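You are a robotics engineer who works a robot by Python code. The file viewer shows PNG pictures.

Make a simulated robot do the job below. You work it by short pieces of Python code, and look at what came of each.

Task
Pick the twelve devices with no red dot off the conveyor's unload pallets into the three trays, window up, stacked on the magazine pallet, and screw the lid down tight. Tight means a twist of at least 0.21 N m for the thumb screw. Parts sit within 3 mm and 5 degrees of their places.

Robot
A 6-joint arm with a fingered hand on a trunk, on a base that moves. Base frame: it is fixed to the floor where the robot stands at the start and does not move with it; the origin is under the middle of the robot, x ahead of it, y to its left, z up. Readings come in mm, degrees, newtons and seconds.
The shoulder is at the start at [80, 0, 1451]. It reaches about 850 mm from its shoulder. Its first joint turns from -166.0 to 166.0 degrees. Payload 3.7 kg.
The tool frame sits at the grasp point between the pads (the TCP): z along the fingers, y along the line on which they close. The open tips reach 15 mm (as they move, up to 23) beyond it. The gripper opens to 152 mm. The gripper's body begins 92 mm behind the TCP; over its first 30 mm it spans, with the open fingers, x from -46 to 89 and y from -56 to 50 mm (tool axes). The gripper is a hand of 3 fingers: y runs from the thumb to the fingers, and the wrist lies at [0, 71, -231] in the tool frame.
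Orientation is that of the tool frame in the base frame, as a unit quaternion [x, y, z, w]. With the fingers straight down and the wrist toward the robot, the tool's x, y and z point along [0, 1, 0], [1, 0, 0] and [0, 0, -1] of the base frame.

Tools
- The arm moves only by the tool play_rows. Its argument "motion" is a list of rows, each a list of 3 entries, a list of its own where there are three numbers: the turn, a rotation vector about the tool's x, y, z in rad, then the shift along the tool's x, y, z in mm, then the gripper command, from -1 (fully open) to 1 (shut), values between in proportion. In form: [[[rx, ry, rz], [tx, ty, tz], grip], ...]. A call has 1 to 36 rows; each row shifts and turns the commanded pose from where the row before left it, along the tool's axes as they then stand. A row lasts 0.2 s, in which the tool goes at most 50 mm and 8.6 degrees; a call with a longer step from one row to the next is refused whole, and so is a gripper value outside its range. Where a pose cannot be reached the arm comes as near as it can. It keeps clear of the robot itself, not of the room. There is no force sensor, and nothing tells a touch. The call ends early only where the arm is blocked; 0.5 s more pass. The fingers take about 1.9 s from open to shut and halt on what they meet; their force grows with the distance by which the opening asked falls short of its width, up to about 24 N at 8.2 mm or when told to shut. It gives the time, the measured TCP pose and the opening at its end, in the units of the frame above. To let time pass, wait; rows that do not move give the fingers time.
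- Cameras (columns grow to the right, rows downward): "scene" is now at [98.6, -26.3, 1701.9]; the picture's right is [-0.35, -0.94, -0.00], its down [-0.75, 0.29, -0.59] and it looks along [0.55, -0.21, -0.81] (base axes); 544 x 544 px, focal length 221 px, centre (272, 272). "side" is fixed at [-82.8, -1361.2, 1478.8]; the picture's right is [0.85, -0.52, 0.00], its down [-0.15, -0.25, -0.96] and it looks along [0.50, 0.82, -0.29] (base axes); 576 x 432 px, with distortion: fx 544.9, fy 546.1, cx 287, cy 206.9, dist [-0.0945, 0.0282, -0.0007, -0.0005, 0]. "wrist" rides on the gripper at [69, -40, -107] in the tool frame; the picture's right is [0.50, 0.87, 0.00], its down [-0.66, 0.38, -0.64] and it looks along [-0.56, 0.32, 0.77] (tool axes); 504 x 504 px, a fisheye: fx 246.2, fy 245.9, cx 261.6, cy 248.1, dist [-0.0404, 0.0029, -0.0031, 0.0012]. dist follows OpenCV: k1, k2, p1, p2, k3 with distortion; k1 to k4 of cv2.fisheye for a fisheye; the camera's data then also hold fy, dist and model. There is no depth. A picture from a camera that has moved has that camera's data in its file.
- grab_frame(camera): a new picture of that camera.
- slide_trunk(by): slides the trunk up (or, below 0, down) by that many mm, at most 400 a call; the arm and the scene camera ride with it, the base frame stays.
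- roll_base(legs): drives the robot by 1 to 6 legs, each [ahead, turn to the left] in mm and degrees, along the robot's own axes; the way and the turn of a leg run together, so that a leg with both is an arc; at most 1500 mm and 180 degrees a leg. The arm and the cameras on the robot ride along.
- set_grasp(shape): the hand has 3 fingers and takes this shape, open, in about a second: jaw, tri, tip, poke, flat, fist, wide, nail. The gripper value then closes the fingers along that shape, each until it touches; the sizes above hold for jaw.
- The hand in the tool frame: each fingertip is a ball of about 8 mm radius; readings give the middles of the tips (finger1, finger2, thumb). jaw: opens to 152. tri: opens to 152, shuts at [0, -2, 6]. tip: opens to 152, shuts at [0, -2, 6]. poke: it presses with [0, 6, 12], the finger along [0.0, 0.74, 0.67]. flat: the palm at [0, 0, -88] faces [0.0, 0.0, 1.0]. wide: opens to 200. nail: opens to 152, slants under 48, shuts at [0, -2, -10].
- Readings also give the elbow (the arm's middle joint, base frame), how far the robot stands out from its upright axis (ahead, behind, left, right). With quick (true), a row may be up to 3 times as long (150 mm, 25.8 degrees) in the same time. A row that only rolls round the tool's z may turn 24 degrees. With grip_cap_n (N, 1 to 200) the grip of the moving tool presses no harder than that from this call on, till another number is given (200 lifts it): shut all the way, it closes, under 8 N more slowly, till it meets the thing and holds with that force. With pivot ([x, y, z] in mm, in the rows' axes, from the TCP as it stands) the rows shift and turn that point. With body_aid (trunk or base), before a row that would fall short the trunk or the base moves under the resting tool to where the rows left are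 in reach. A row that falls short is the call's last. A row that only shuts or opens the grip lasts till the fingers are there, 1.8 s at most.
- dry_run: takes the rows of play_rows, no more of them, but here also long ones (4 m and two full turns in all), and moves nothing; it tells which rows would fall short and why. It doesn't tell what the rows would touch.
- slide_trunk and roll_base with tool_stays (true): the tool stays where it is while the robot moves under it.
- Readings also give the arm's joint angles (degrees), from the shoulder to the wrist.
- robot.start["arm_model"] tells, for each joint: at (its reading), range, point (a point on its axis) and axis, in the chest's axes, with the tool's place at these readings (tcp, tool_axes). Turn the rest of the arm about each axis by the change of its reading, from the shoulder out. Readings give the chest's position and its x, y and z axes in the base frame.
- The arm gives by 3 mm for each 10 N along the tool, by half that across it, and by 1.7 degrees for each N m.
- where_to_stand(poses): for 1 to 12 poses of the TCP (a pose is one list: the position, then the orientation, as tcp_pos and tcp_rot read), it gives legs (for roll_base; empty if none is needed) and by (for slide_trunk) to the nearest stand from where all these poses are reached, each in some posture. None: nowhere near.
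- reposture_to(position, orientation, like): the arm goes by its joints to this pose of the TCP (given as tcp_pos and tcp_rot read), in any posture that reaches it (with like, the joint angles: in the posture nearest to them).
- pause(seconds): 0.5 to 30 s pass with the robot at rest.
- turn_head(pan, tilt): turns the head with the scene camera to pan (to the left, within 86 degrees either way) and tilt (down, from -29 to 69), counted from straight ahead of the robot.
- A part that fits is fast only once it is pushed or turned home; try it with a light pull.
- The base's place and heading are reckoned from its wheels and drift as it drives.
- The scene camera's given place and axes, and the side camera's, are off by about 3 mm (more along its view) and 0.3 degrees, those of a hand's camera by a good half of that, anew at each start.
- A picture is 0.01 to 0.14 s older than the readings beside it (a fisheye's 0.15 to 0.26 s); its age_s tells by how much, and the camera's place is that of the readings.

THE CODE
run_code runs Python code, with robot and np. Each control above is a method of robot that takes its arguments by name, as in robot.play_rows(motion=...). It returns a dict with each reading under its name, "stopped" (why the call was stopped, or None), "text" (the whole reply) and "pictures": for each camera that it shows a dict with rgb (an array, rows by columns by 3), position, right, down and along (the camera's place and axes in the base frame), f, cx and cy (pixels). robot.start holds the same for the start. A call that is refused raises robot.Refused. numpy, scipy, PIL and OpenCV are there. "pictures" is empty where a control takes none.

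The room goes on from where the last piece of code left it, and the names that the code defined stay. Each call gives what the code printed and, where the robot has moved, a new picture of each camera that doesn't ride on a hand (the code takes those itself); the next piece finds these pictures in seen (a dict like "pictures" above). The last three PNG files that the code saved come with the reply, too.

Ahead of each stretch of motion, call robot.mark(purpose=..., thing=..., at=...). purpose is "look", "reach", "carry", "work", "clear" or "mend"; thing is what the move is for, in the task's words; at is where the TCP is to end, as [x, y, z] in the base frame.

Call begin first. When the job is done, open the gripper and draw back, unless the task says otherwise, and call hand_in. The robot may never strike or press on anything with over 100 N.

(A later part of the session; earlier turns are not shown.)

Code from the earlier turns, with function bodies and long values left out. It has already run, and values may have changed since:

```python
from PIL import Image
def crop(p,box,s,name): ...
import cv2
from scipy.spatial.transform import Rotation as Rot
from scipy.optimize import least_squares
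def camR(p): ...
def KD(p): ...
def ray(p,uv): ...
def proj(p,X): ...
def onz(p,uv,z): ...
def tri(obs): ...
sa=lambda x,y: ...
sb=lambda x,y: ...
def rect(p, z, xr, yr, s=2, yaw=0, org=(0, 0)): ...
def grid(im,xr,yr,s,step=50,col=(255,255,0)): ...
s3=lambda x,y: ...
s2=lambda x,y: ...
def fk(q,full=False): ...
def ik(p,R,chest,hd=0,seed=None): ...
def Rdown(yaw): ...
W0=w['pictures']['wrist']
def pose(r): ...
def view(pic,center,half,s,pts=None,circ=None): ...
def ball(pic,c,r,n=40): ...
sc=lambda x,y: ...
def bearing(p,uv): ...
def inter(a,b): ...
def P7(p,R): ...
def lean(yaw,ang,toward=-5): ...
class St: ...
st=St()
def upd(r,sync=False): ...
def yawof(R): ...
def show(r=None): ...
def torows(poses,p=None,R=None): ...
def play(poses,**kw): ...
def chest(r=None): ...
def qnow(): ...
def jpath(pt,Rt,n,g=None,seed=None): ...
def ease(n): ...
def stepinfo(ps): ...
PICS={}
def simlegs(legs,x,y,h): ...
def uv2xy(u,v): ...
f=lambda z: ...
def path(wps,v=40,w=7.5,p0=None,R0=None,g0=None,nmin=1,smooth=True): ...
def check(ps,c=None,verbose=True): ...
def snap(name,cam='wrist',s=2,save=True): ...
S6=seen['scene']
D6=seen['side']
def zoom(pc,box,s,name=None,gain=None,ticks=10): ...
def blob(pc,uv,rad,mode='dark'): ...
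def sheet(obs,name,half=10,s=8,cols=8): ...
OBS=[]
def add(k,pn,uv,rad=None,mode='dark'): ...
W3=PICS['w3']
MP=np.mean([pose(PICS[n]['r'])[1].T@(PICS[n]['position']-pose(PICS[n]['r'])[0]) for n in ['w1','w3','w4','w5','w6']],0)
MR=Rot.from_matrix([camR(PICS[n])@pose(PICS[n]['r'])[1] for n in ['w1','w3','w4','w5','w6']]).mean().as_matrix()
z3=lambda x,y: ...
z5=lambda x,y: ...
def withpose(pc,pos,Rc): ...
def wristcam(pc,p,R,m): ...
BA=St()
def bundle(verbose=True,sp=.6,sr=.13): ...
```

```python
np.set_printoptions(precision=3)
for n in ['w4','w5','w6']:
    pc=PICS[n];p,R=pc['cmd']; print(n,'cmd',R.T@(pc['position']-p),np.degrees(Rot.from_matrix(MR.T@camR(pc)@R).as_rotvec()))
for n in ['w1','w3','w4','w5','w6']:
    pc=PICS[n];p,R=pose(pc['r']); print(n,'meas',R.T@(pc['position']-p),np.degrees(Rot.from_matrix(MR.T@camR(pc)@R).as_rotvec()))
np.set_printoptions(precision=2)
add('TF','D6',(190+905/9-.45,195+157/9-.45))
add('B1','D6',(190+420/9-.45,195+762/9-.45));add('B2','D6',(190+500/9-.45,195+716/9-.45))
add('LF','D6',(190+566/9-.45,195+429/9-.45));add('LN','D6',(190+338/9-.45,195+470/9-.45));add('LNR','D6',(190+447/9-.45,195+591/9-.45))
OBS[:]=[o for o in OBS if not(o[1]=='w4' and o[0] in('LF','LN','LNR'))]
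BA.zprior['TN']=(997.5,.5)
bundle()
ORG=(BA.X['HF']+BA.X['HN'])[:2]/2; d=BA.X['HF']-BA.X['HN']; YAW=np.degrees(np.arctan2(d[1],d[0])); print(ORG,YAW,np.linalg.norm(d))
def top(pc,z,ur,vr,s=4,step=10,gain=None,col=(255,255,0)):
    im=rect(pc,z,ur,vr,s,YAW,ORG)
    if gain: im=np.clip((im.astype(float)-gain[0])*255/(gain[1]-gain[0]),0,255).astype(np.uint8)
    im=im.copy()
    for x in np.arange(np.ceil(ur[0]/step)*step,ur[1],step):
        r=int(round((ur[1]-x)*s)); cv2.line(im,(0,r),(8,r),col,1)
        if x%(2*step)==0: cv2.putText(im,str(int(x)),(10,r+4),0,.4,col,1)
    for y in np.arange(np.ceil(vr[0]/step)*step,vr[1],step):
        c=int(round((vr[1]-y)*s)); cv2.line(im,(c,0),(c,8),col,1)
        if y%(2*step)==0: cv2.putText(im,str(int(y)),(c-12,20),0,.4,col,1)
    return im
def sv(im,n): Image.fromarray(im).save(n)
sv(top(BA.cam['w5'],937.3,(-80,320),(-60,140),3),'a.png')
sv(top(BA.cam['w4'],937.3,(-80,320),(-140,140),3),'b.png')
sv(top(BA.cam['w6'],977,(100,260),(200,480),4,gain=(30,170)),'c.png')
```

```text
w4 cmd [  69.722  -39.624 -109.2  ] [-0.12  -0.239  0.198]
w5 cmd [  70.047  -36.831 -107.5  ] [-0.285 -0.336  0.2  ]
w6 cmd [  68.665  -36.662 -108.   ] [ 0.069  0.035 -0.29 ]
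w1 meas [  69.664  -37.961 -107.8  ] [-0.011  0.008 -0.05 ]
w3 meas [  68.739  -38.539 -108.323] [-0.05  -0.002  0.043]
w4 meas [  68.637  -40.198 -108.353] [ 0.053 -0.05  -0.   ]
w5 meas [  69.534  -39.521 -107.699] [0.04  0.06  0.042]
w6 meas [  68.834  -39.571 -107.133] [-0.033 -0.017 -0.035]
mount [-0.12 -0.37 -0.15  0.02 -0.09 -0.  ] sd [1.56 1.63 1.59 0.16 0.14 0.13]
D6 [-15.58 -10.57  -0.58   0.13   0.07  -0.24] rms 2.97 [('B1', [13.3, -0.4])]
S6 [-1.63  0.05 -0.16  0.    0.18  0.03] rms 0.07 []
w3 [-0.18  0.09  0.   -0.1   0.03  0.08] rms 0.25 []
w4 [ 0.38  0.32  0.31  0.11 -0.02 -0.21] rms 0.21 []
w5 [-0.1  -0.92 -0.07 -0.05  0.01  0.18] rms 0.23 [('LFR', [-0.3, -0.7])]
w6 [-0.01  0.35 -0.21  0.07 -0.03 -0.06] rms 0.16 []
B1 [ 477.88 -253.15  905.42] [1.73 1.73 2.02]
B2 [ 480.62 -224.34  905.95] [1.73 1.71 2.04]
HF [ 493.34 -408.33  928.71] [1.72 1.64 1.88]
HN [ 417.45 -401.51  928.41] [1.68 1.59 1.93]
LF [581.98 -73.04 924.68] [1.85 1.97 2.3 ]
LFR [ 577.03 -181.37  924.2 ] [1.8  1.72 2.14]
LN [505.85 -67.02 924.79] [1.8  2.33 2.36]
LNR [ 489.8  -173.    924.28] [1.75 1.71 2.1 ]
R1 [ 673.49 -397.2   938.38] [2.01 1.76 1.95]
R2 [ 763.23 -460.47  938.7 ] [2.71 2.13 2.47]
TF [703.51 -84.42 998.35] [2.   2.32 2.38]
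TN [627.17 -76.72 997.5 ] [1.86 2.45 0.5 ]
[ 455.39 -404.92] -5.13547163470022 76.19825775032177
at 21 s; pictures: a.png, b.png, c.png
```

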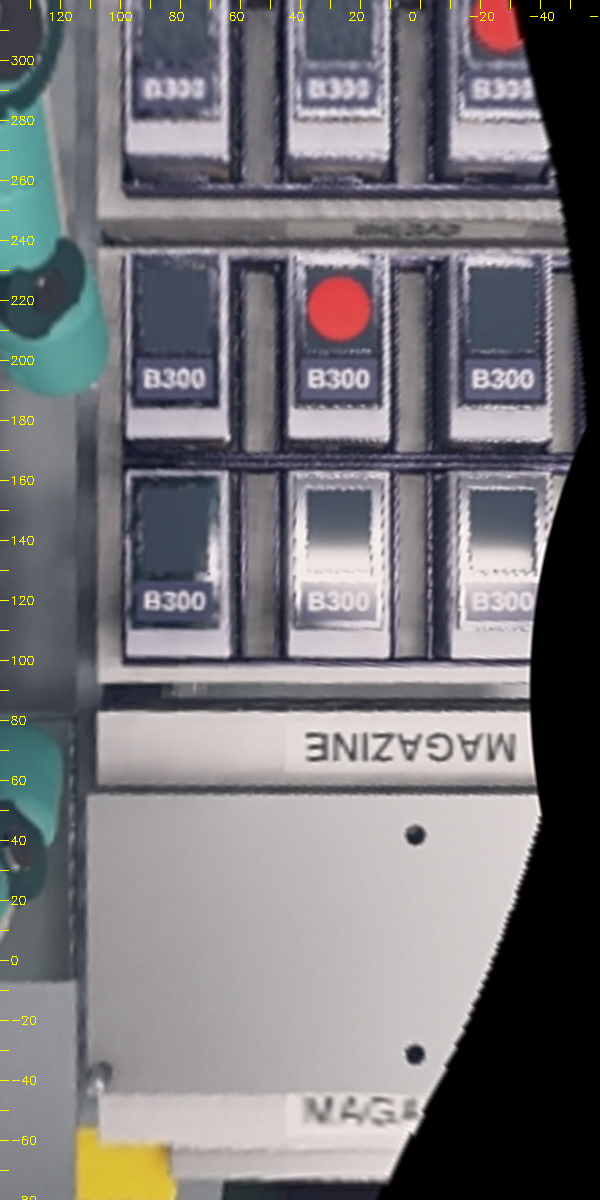

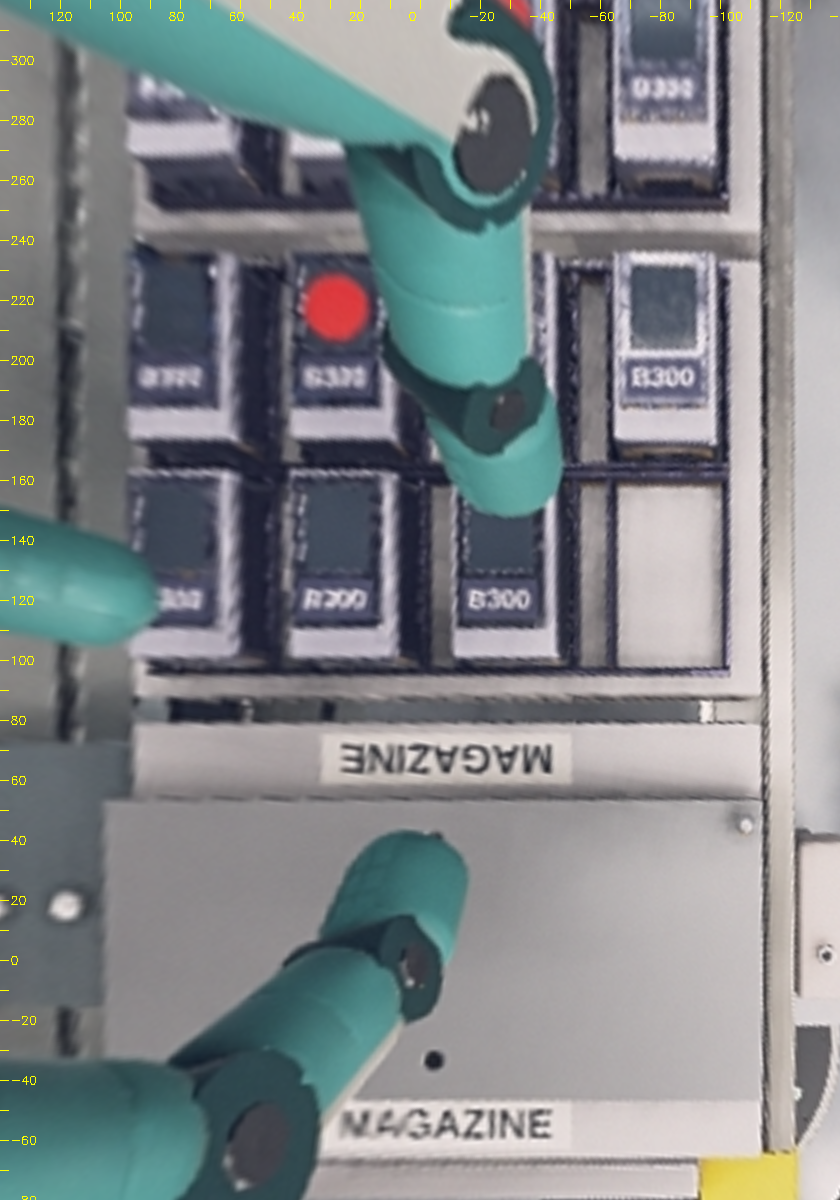

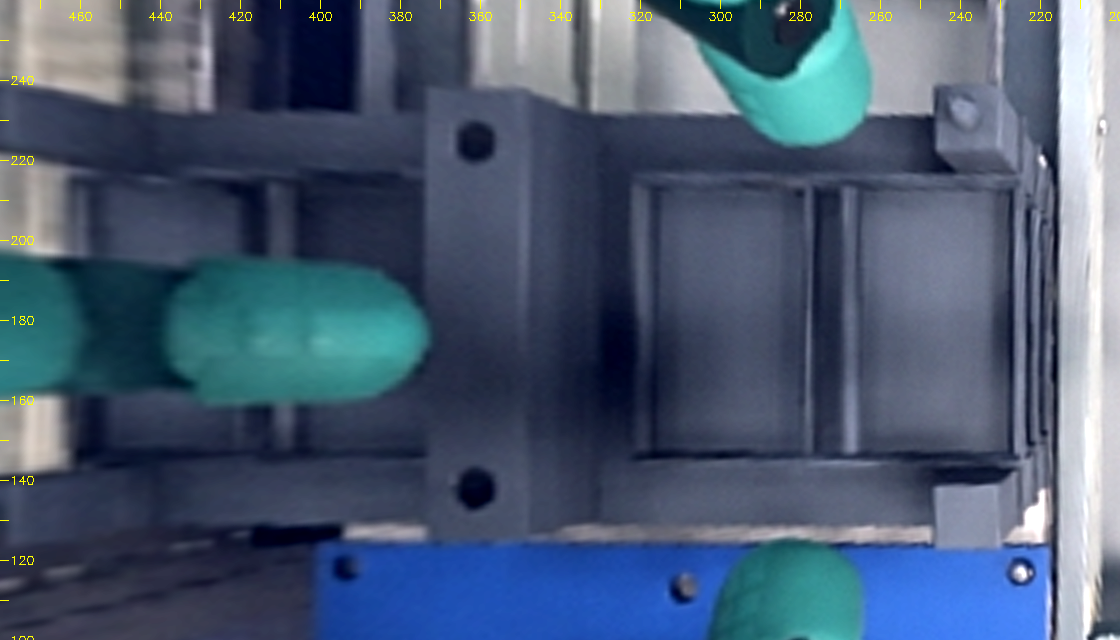

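```python
OBS[:]=[o for o in OBS if not(o[1]=='D6' and o[0]=='B1')]
bundle(False)
def W(u,v,z): return np.r_[uv2xy(u,v),z]
def UV(X):
    X=np.array(X,float); c,s=np.cos(np.radians(YAW)),np.sin(np.radians(YAW)); d=X[...,:2]-ORG
    return np.stack([c*d[...,0]+s*d[...,1],-s*d[...,0]+c*d[...,1],X[...,2]],-1)
for k in BA.X: print(k,UV(BA.X[k]))
HIST=[(PICS[n]['cmd'],pose(PICS[n]['r'])) for n in ['w4','w5','w6']]+[(pose(PICS['w3']['r']),pose(PICS['w3']['r']))]
def rebase(last=12,verbose=False):
    global HIST
    H=HIST[-last:]; c=st.p.copy()
    def f(x):
        E=Rot.from_rotvec(np.radians(x[3:])).as_matrix(); out=[]
        for (pc,Rc),(pm,Rm) in H: out+= [(pm-(c+E@(pc-c)+x[:3]))/.7,np.degrees(Rot.from_matrix(Rm@(E@Rc).T).as_rotvec())/.2]
        return np.concatenate(out)
    r=least_squares(f,np.zeros(6),loss='soft_l1',f_scale=1.5); x=r.x; E=Rot.from_rotvec(np.radians(x[3:])).as_matrix()
    if verbose: print('rebase',x); print(r.fun.reshape(-1,6)*[.7,.7,.7,.2,.2,.2])
    HIST=[((c+E@(pc-c)+x[:3],E@Rc),m) for (pc,Rc),m in HIST]; st.p=c+x[:3]; st.R=E@st.R
rebase(verbose=True)
def go(wps,v=40,w=7.5,rec=True,nmin=1,smooth=True,**kw):
    ps=path(wps,v,w,nmin=nmin,smooth=smooth); e,Q,EL=check(ps)
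    if e>.5: raise Exception('out of reach')
    r=play(ps,**kw); show()
    if rec and not r['stopped']: HIST.append(((st.p.copy(),st.R.copy()),pose(r)))
    return r
def G(r): return (46-r)/38
tc=UV(onz(BA.cam['w6'],[o[2] for o in OBS if o[1]=='w6' and o[0] in('TF','TN')],998)); print(tc); tc=tc.mean(0)
tg=W(tc[0],tc[1]-7.7,1024)
robot.mark(purpose='reach',thing='top tray',at=tg.tolist())
go([(tg,Rdown(150+YAW),G(35))],v=30); snap('w7');
```

```text
mount [-0.15 -0.36  0.    0.02 -0.06 -0.01] sd [1.56 1.63 1.59 0.16 0.14 0.13]
B1 [  9.29 152.6  906.16]
B2 [  8.9  181.85 905.89]
HF [ 37.93   0.1  928.27]
HN [-38.36   0.15 927.92]
LF [ 96.24 341.73 924.46]
LFR [101.11 233.29 924.2 ]
LN [ 19.83 341.49 924.25]
LNR [ 13.38 233.89 924.08]
R1 [216.56  27.3  937.93]
R2 [311.79 -27.62 938.09]
TF [218.39 341.56 997.99]
TN [141.64 342.01 997.5 ]
rebase [-2.14  0.58 -0.09 -0.05  0.03  0.16]
[[-0.17 -0.96  0.29 -0.21 -0.    0.04]
 [-0.87  0.09 -0.96 -0.46 -0.01 -0.  ]
 [ 0.14  1.42  1.09  0.15  0.02 -0.42]
 [ 0.92 -0.23 -0.34  0.05 -0.03 -0.16]]
[[218.29 341.57 998.  ]
 [141.74 341.55 998.  ]]
rows 4 maxerr 0.0 qmin [ -40.   42.    0.   45.  -38.  -92. -119.] qmax [ -36.   51.    0.   67.  -37.  -83. -108.] lowest elbow [ 379. -236. 1222.]
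t 22.6 tcp [ 664.7  -89.9 1023.5] yaw 144.7 z [ 0.   -0.01 -1.  ] err [ 0.13 -1.38 -0.5 ] [-0.31 -0.16 -0.2 ] gap 51.1 stop None
  q [-39.8, 50.8, 0.0, 45.2, -38.2, -82.9, -108.2] chest [83.0, -367.7, 1451.2] tips [[24.4, 13.7, 3.9], [-24.7, 13.4, 4.1], [-0.1, -30.7, 4.7]]
at 23 s; pictures: scene, side, w7.png
```

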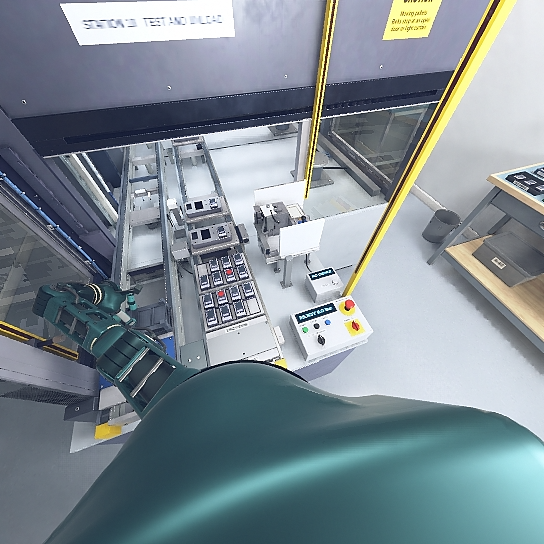

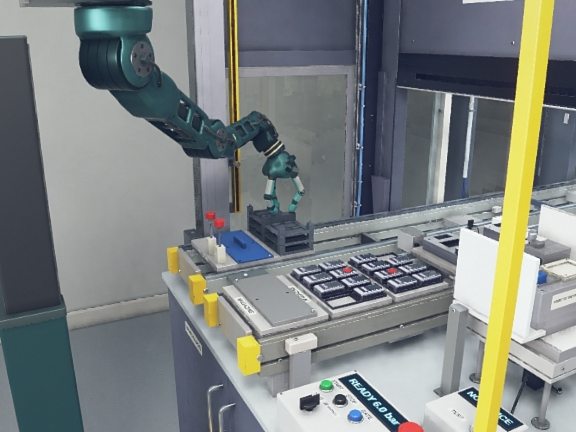

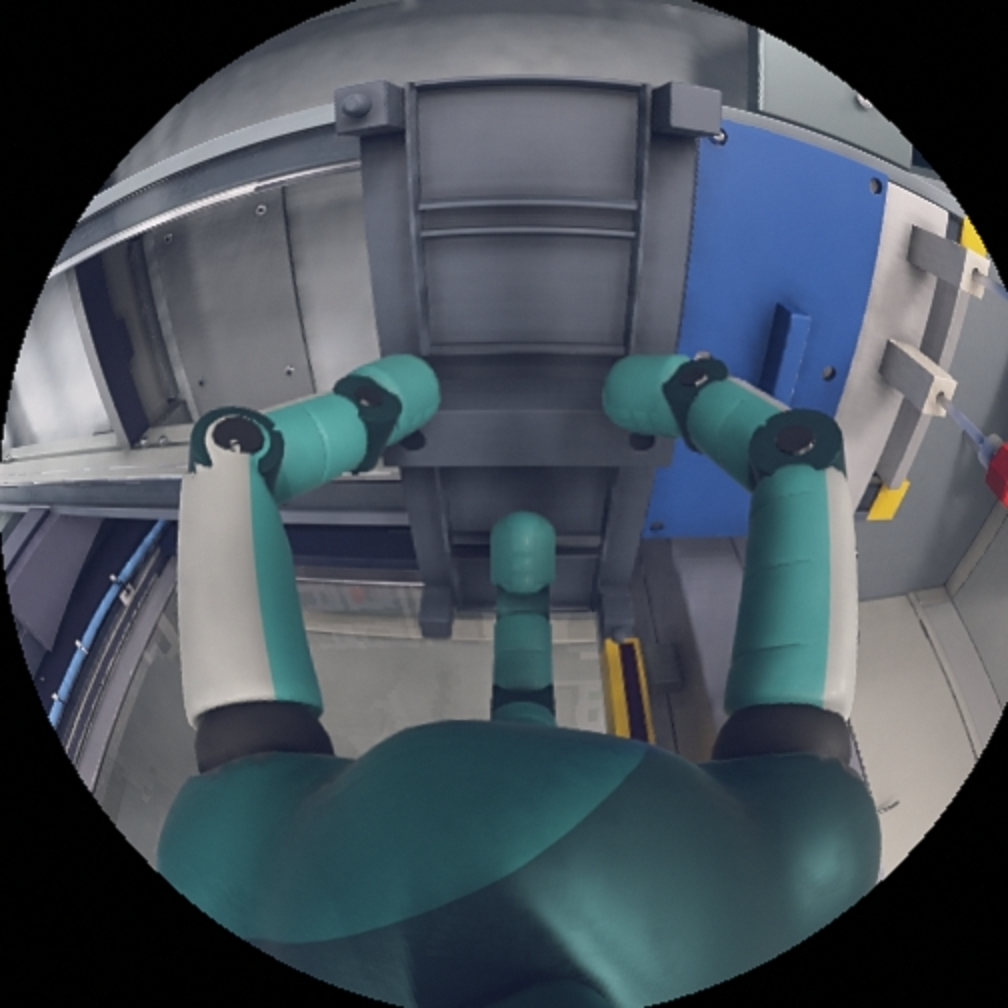

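```python
d=robot.dry_run(motion=[[[0,0,0],[0,0,0],st.g]]); print(d.keys(),d['text'])
zoom(PICS['w7'],(155,25,375,250),5,'a.png',(30,160))
zoom(PICS['w7'],(190,220,350,330),7,'b.png',(20,140));
zoom(PICS['w7'],(330,40,504,290),5,'c.png');
```

```text
dict_keys(['stopped', 'text', 'every row is in reach', 'fingertips at the last pose, as now bent (base frame)', 'pictures']) every row is in reach
fingertips at the last pose, as now bent (base frame): [[640.0, -100.0, 1020.0], [669.0, -60.0, 1020.0], [692.0, -107.0, 1019.0]]
at 23 s; pictures: scene, side, a.png, b.png, c.png
```

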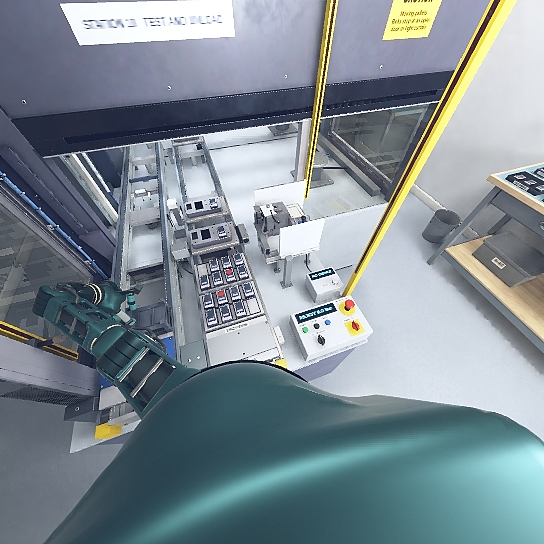

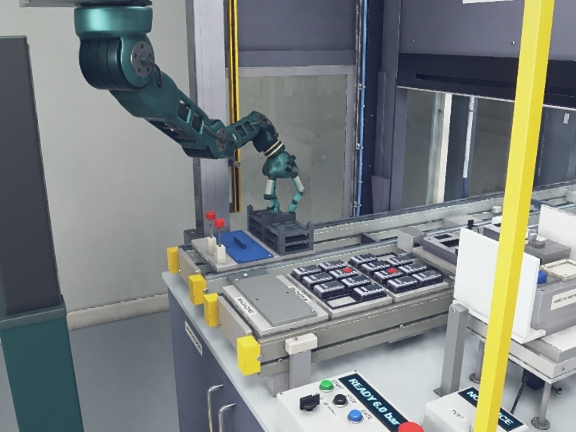

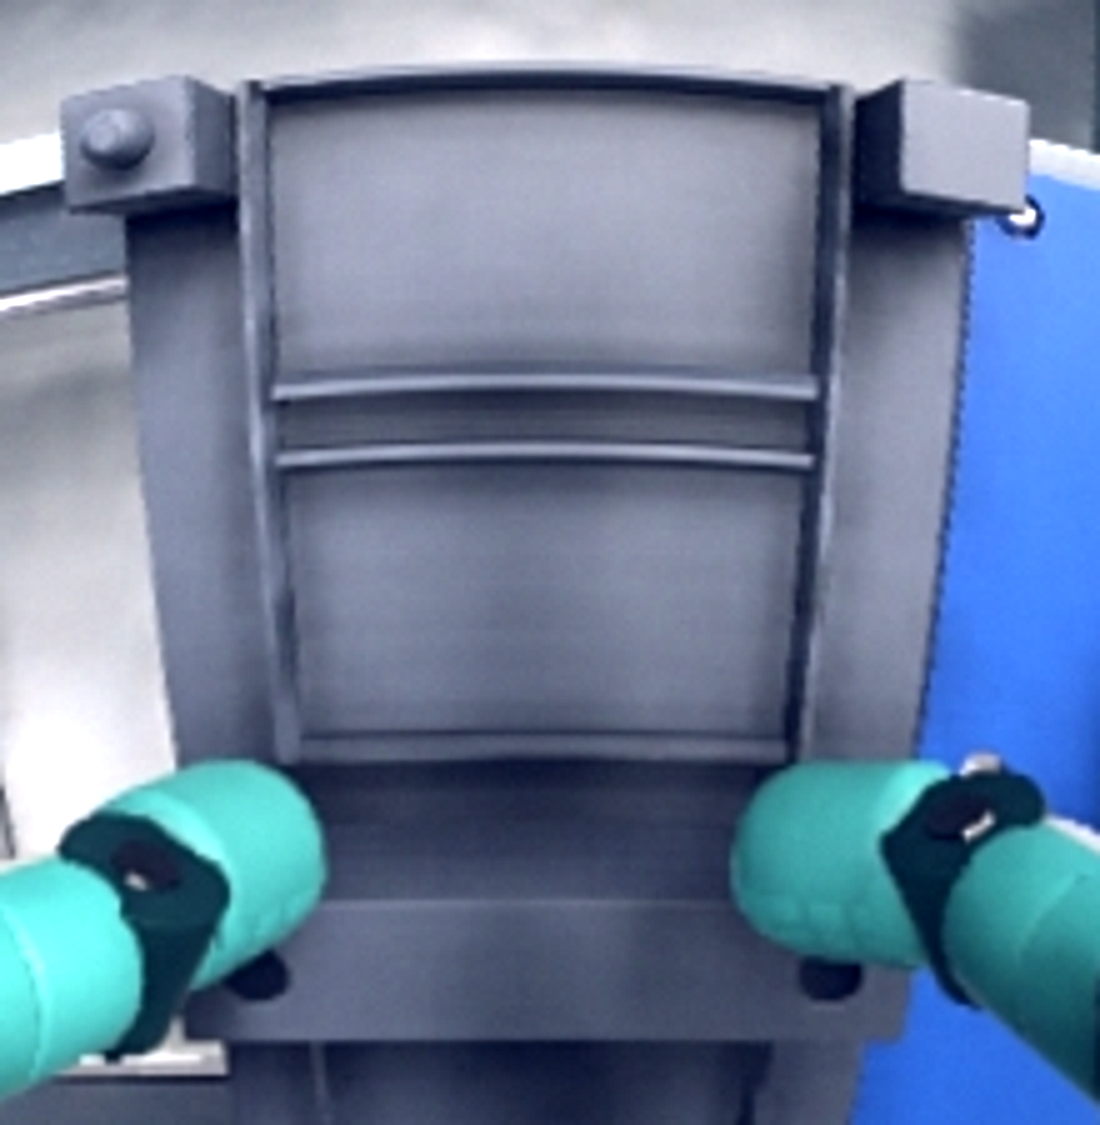

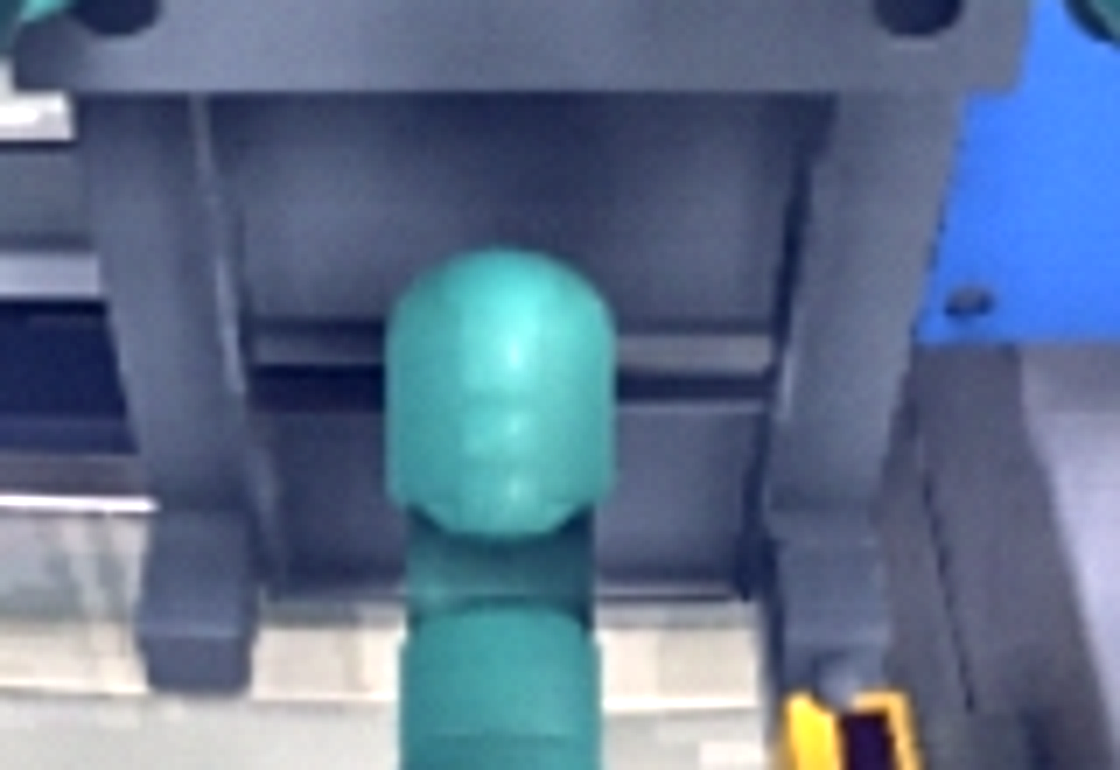

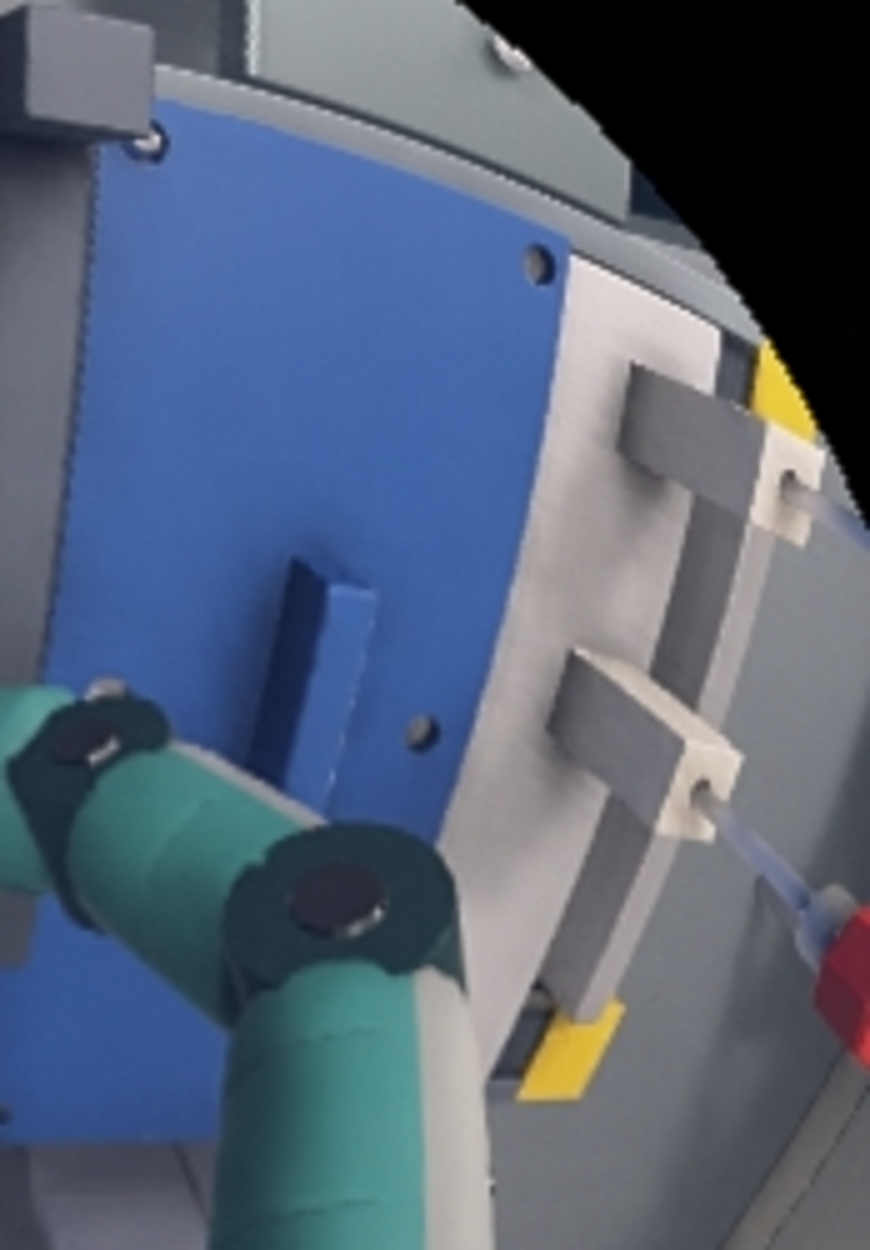

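```python
PICS['w0']=W0; W0['r']=st.log[0] if False else {k:v for k,v in robot.start.items() if k!='pictures'}
def toolcam(pc): return wristcam(pc,np.zeros(3),np.eye(3),BA.m)
rows=[]
for n in ['w4','w3','w1','w7']:
    pc=toolcam(PICS[n]); T=np.array(PICS[n]['r']['fingertips'])
    rows.append(np.hstack([view(pc,c,50,3,np.vstack([t,ball(pc,t,8)])) for t,c in zip(T,[(335,200),(262,290),(185,200)])]))
sv(np.vstack(rows),'a.png')
za=lambda x,y:(165+x/5-.4,100+y/5-.4); zb=lambda x,y:(155+x/5-.4,25+y/5-.4); zc=lambda x,y:(330+x/5-.4,40+y/5-.4); zd=lambda x,y:(190+x/7-.43,220+y/7-.43)
add('LNR','w7',zc(539,265));add('LFR','w7',zc(148,141));add('LN','w7',zc(422,733))
add('LFL','w7',zd(969,302));add('LFL','w6',za(748,895));add('LFL','w5',z5(513,779))
add('TF','w7',zb(256,974));add('TN','w7',zb(832,977))
for k,a,b in [('pNRa',(716,137),(905,79)),('pNRb',(814,135),(1028,102)),('pNRc',(808,236),(1025,212)),('pNRd',(714,232),(900,194)),('pFRa',(57,159),(62,98)),('pFRb',(153,145),(186,76)),('pFRc',(167,246),(194,191)),('pFRd',(68,256),(67,211)),('pinFR',(90,213),(102,136)),('barFL',(190,839),(184,1040)),('barNL',(729,831),(901,1040)),('rimA',(237,365),(277,393)),('rimB',(657,351),(817,391)),('rimC',(246,418),(281,461)),('rimD',(652,413),(812,462))]:
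    add(k,'w6',za(*a));add(k,'w7',zb(*b))
add('S1hole','w7',zc(787,484));add('S1hole','w6',s2(911,346));add('S1hole','D6',(190+268/9-.45,195+456/9-.45))
BA.zprior={}
bundle()
for k in BA.X: print(k,UV(BA.X[k]))
```

```text
mount [-0.14 -0.33 -0.17  0.01  0.01 -0.06] sd [1.56 1.62 1.58 0.16 0.13 0.12]
D6 [-16.63  -9.88  -0.6    0.08   0.03  -0.25] rms 0.17 []
S6 [-1.81 -0.03 -0.21 -0.01  0.21  0.04] rms 0.08 []
w3 [-0.09  0.11  0.02 -0.09  0.01  0.06] rms 0.25 [('LF', [-0.6, -0.1])]
w4 [ 0.37  0.29  0.3   0.14 -0.02 -0.2 ] rms 0.18 []
w5 [-0.35 -0.82 -0.29 -0.04  0.02  0.19] rms 0.20 [('LFR', [-0.2, -0.7])]
w6 [-0.36  0.23 -0.47 -0.05 -0.01 -0.04] rms 0.21 [('LFR', [0.6, 0.4])]
w7 [0.54 0.07 0.47 0.04 0.02 0.01] rms 0.14 []
B1 [ 477.73 -254.28  906.5 ] [1.69 1.65 1.93]
B2 [ 479.95 -225.14  906.18] [1.69 1.64 1.92]
HF [ 492.79 -408.48  928.51] [1.71 1.62 1.82]
HN [ 416.85 -401.7   928.23] [1.67 1.57 1.87]
LF [581.13 -73.9  924.58] [1.77 1.79 2.11]
LFL [596.96  33.96 923.8 ] [1.85 2.38 2.51]
LFR [ 576.13 -182.06  924.55] [1.75 1.62 1.95]
LN [505.03 -66.81 924.18] [1.73 1.68 2.06]
LNR [ 489.07 -173.67  924.29] [1.69 1.58 1.95]
R1 [ 673.01 -397.16  938.06] [1.99 1.74 1.9 ]
R2 [ 762.55 -460.51  938.51] [2.67 2.1  2.43]
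S1hole [ 446.98 -147.01  965.28] [1.79 1.56 2.  ]
TF [702.5  -85.19 998.17] [1.85 1.84 2.07]
TN [626.4  -77.46 997.39] [1.76 2.04 2.41]
barFL [715.09 -76.22 999.01] [2.07 2.4  2.81]
barNL [615.92 -66.67 998.1 ] [1.79 2.15 2.45]
pFRa [ 704.74 -201.11  997.91] [1.86 1.67 2.08]
pFRb [ 691.25 -199.86  996.65] [1.82 1.66 2.07]
pFRc [ 691.87 -185.13  997.57] [1.82 1.66 2.08]
pFRd [ 706.1  -186.68  998.04] [1.86 1.67 2.1 ]
pNRa [ 617.62 -192.44  999.85] [1.73 1.59 2.01]
pNRb [ 603.46 -191.84  997.93] [1.74 1.59 2.04]
pNRc [ 605.11 -177.65  999.43] [1.73 1.59 2.03]
pNRd [ 618.39 -178.37  997.66] [1.73 1.6  2.05]
pinFR [ 699.06 -193.58 1004.21] [1.84 1.66 2.04]
rimA [ 690.55 -158.03  977.79] [1.84 1.69 2.26]
rimB [ 624.52 -152.47  977.12] [1.75 1.64 2.2 ]
rimC [ 690.99 -148.98  978.89] [1.84 1.7  2.28]
rimD [ 626.3  -143.52  981.32] [1.75 1.65 2.2 ]
B1 [  8.76 152.03 906.5 ]
B2 [  8.37 181.25 906.18]
HF [ 37.57  -0.2  928.51]
HN [-38.67  -0.24 928.23]
LF [ 95.6  340.95 924.58]
LFL [101.71 449.79 923.8 ]
LFR [100.3  232.78 924.55]
LN [ 19.17 341.19 924.18]
LNR [ 12.84 233.34 924.29]
R1 [216.05  27.21 938.06]
R2 [310.9  -27.87 938.51]
S1hole [-31.46 256.12 965.28]
TF [217.49 340.57 998.17]
TN [141.01 341.45 997.39]
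barFL [229.23 350.63 999.01]
barNL [129.61 351.26 998.1 ]
pFRa [230.1  225.31 997.91]
pFRb [216.55 225.34 996.65]
pFRc [215.86 240.08 997.57]
pFRd [230.17 239.81 998.04]
pNRa [142.56 226.15 999.85]
pNRb [128.39 225.48 997.93]
pNRc [128.78 239.76 999.43]
pNRd [142.06 240.23 997.66]
pinFR [ 223.77  232.31 1004.21]
rimA [212.12 266.94 977.79]
rimB [145.85 266.58 977.12]
rimC [211.74 276.   978.89]
rimD [146.82 275.65 981.32]
at 23 s; pictures: a.png
```

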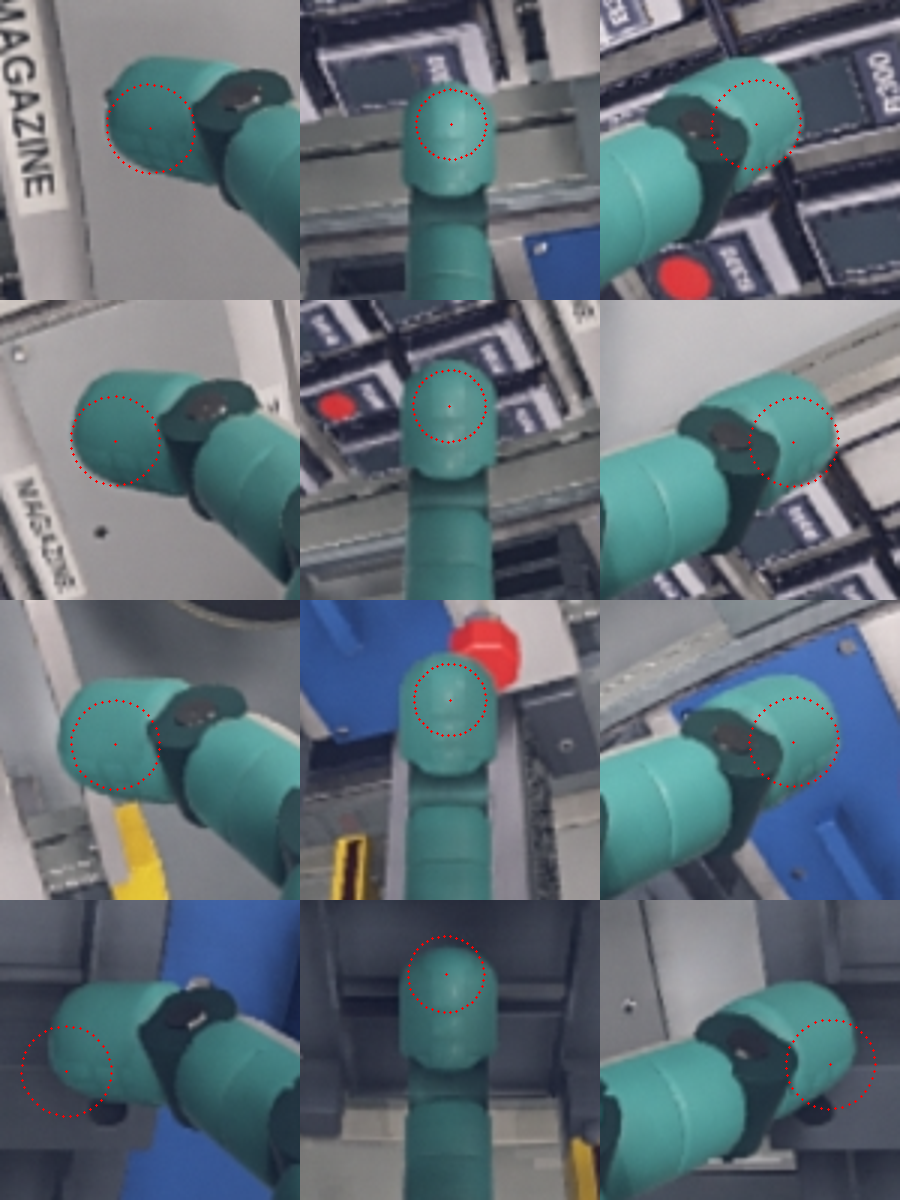

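```python
r=robot.pause(seconds=.5); upd(r); show(); snap('w7b',save=False)
rows=[]
for n in ['w7','w7b']:
    pc=toolcam(PICS[n]); T=np.array(PICS[n]['r']['fingertips'])
    rows.append(np.hstack([view(pc,c,50,4,np.vstack([t,ball(pc,t,8)])) for t,c in zip(T,[(335,200),(262,290),(185,200)])]))
sv(np.vstack(rows),'a.png')
print(PICS['w7']['position'],PICS['w7b']['position'])
print(blob(PICS['w7'],zc(422,733),5,'nb'),blob(PICS['w7b'],zc(422,733),5,'nb'))
```

```text
t 23.1 tcp [ 664.8  -90.1 1023.5] yaw 144.7 z [ 0.   -0.01 -1.  ] err [ 0.23 -1.58 -0.5 ] [-0.31 -0.16 -0.2 ] gap 54.0 stop None
  q [-39.7, 50.7, 0.0, 45.5, -38.2, -83.0, -108.3] chest [83.1, -367.6, 1451.2] tips [[30.9, 18.4, 6.0], [-30.5, 18.0, 5.9], [-0.6, -34.7, 5.7]]
[ 658.8 -168.5 1130.9] [ 658.8 -168.8 1130.7]
[413.87 186.28] [414.31 185.97]
at 23 s; pictures: scene, side, a.png
```

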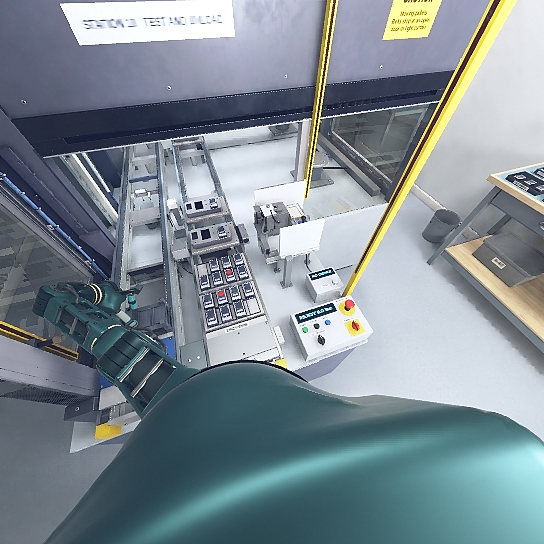

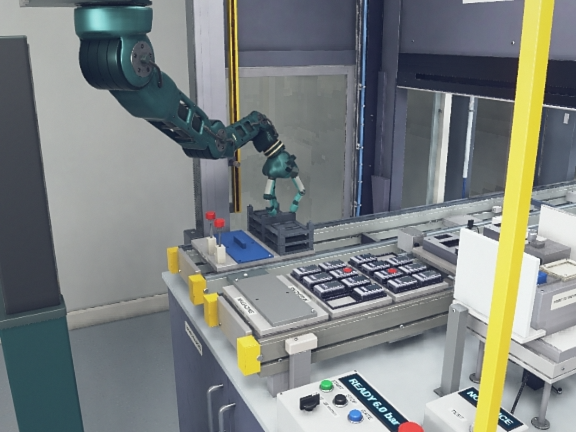

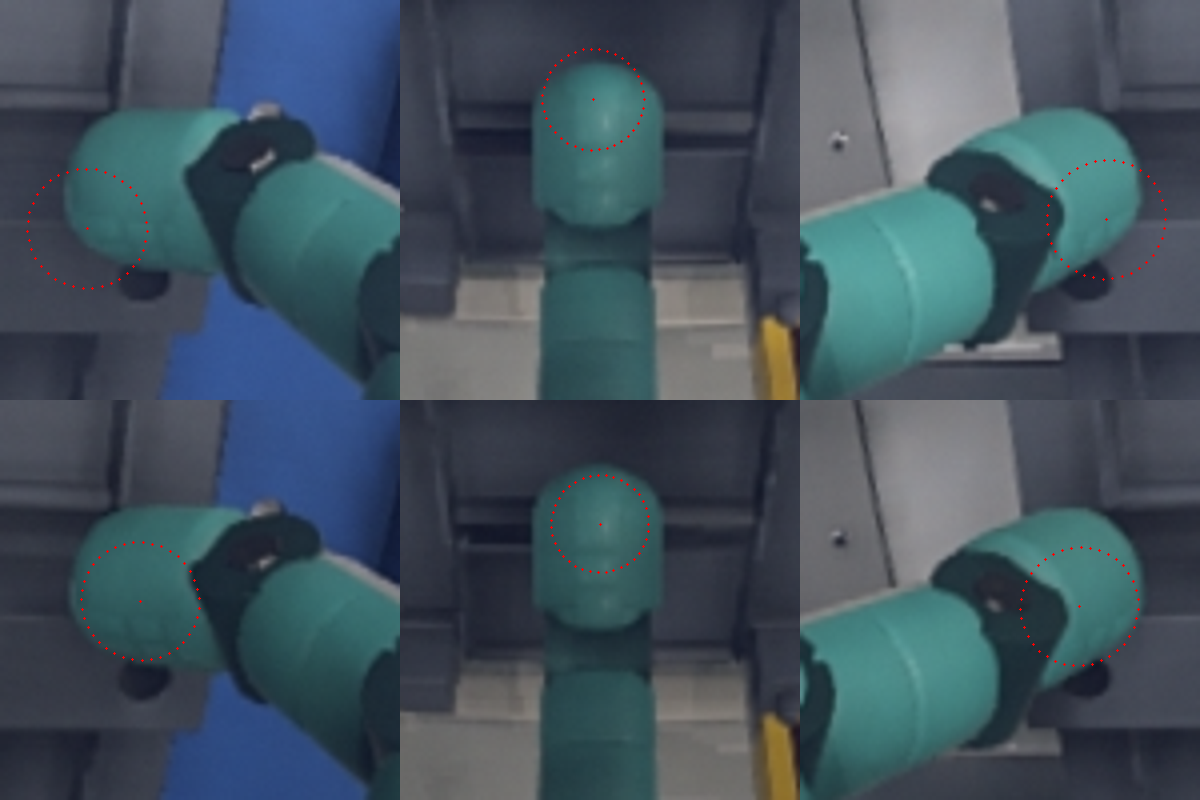

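```python
HIST[-1]=((st.p.copy(),st.R.copy()),pose(st.r))
def grip(g,n=1,**kw):
    r=play([(st.p,st.R,g)]*n,**kw); show(); return r
tg=W(179.5,334.2,995.5)
robot.mark(purpose='reach',thing='top tray',at=tg.tolist())
go([(tg,None,None)],v=12)
grip(G(21.5),3); snap('w8');
```

```text
rows 4 maxerr 0.0 qmin [ -40.   51.    0.   38.  -39.  -82. -108.] qmax [ -40.   51.    0.   44.  -38.  -77. -104.] lowest elbow [ 394. -203. 1262.]
t 24.2 tcp [665.1 -87.7 997.5] yaw 144.7 z [ 0.   -0.01 -1.  ] err [1.01 0.43 2.  ] [-0.31 -0.16 -0.2 ] gap 54.0 stop None
  q [-39.8, 51.8, 0.0, 37.2, -39.0, -77.4, -103.7] chest [81.6, -367.1, 1451.4] tips [[30.9, 18.4, 6.0], [-30.5, 18.0, 5.9], [-0.6, -34.7, 5.7]]
t 25.4 tcp [665.5 -87.6 996. ] yaw 144.7 z [ 0.01 -0.   -1.  ] err [1.41 0.53 0.5 ] [-0.1  -0.31 -0.2 ] gap 44.8 stop None
  q [-39.8, 51.5, 0.0, 37.5, -38.9, -77.3, -103.6] chest [82.1, -366.0, 1451.7] tips [[22.7, 13.5, 3.6], [-26.0, 15.3, 5.1], [-0.3, -27.3, 4.5]]
at 25 s; pictures: scene, side, w8.png
```

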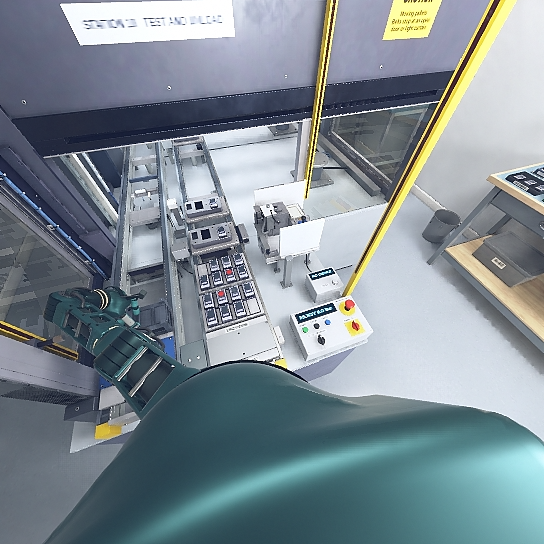

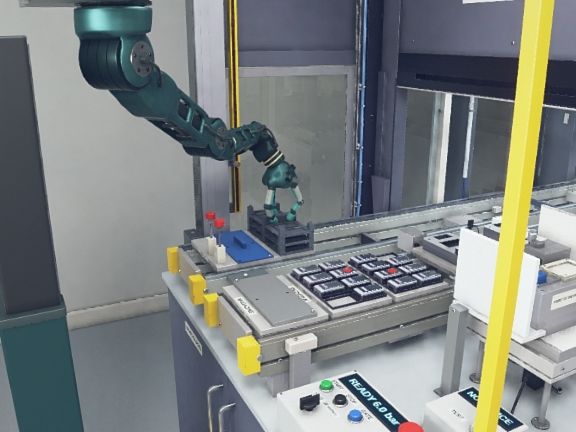

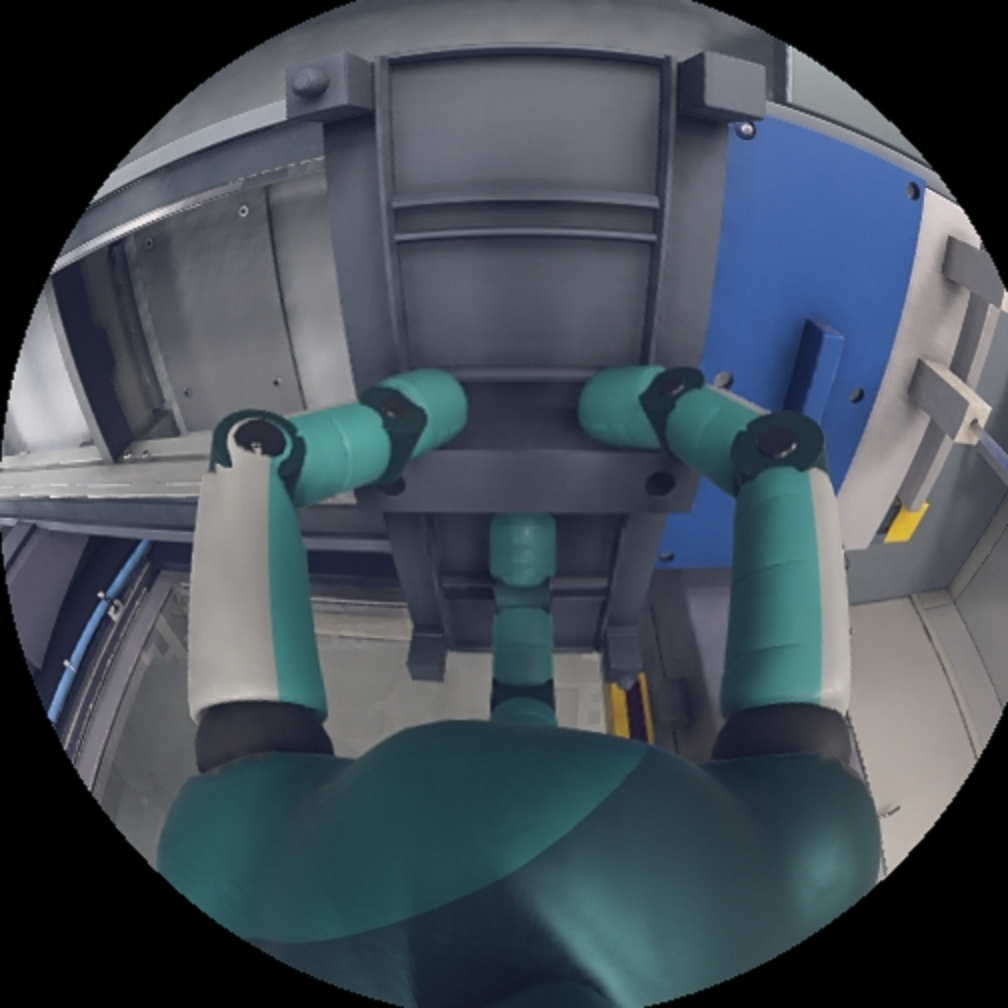

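```python
r=robot.pause(seconds=.5); upd(r); show(); snap('w8b',save=False)
rows=[]
for n in ['w8','w8b']:
    pc=toolcam(PICS[n]); T=np.array(PICS[n]['r']['fingertips'])
    rows.append(np.hstack([view(pc,c,50,4,np.vstack([t,ball(pc,t,8)])) for t,c in zip(T,[(320,210),(262,280),(205,210)])]))
sv(np.vstack(rows),'a.png')
zoom(seen['side'],(240,160,330,260),10,'b.png',(20,220));
```

```text
t 25.9 tcp [665.5 -87.7 996. ] yaw 144.7 z [ 0.01 -0.   -1.  ] err [1.41 0.43 0.5 ] [-0.1  -0.31 -0.2 ] gap 44.8 stop None
  q [-39.8, 51.5, 0.0, 37.5, -38.9, -77.4, -103.6] chest [82.1, -365.9, 1451.7] tips [[22.7, 13.5, 3.6], [-26.0, 15.3, 5.1], [-0.3, -27.3, 4.5]]
at 26 s; pictures: scene, side, a.png, b.png
```

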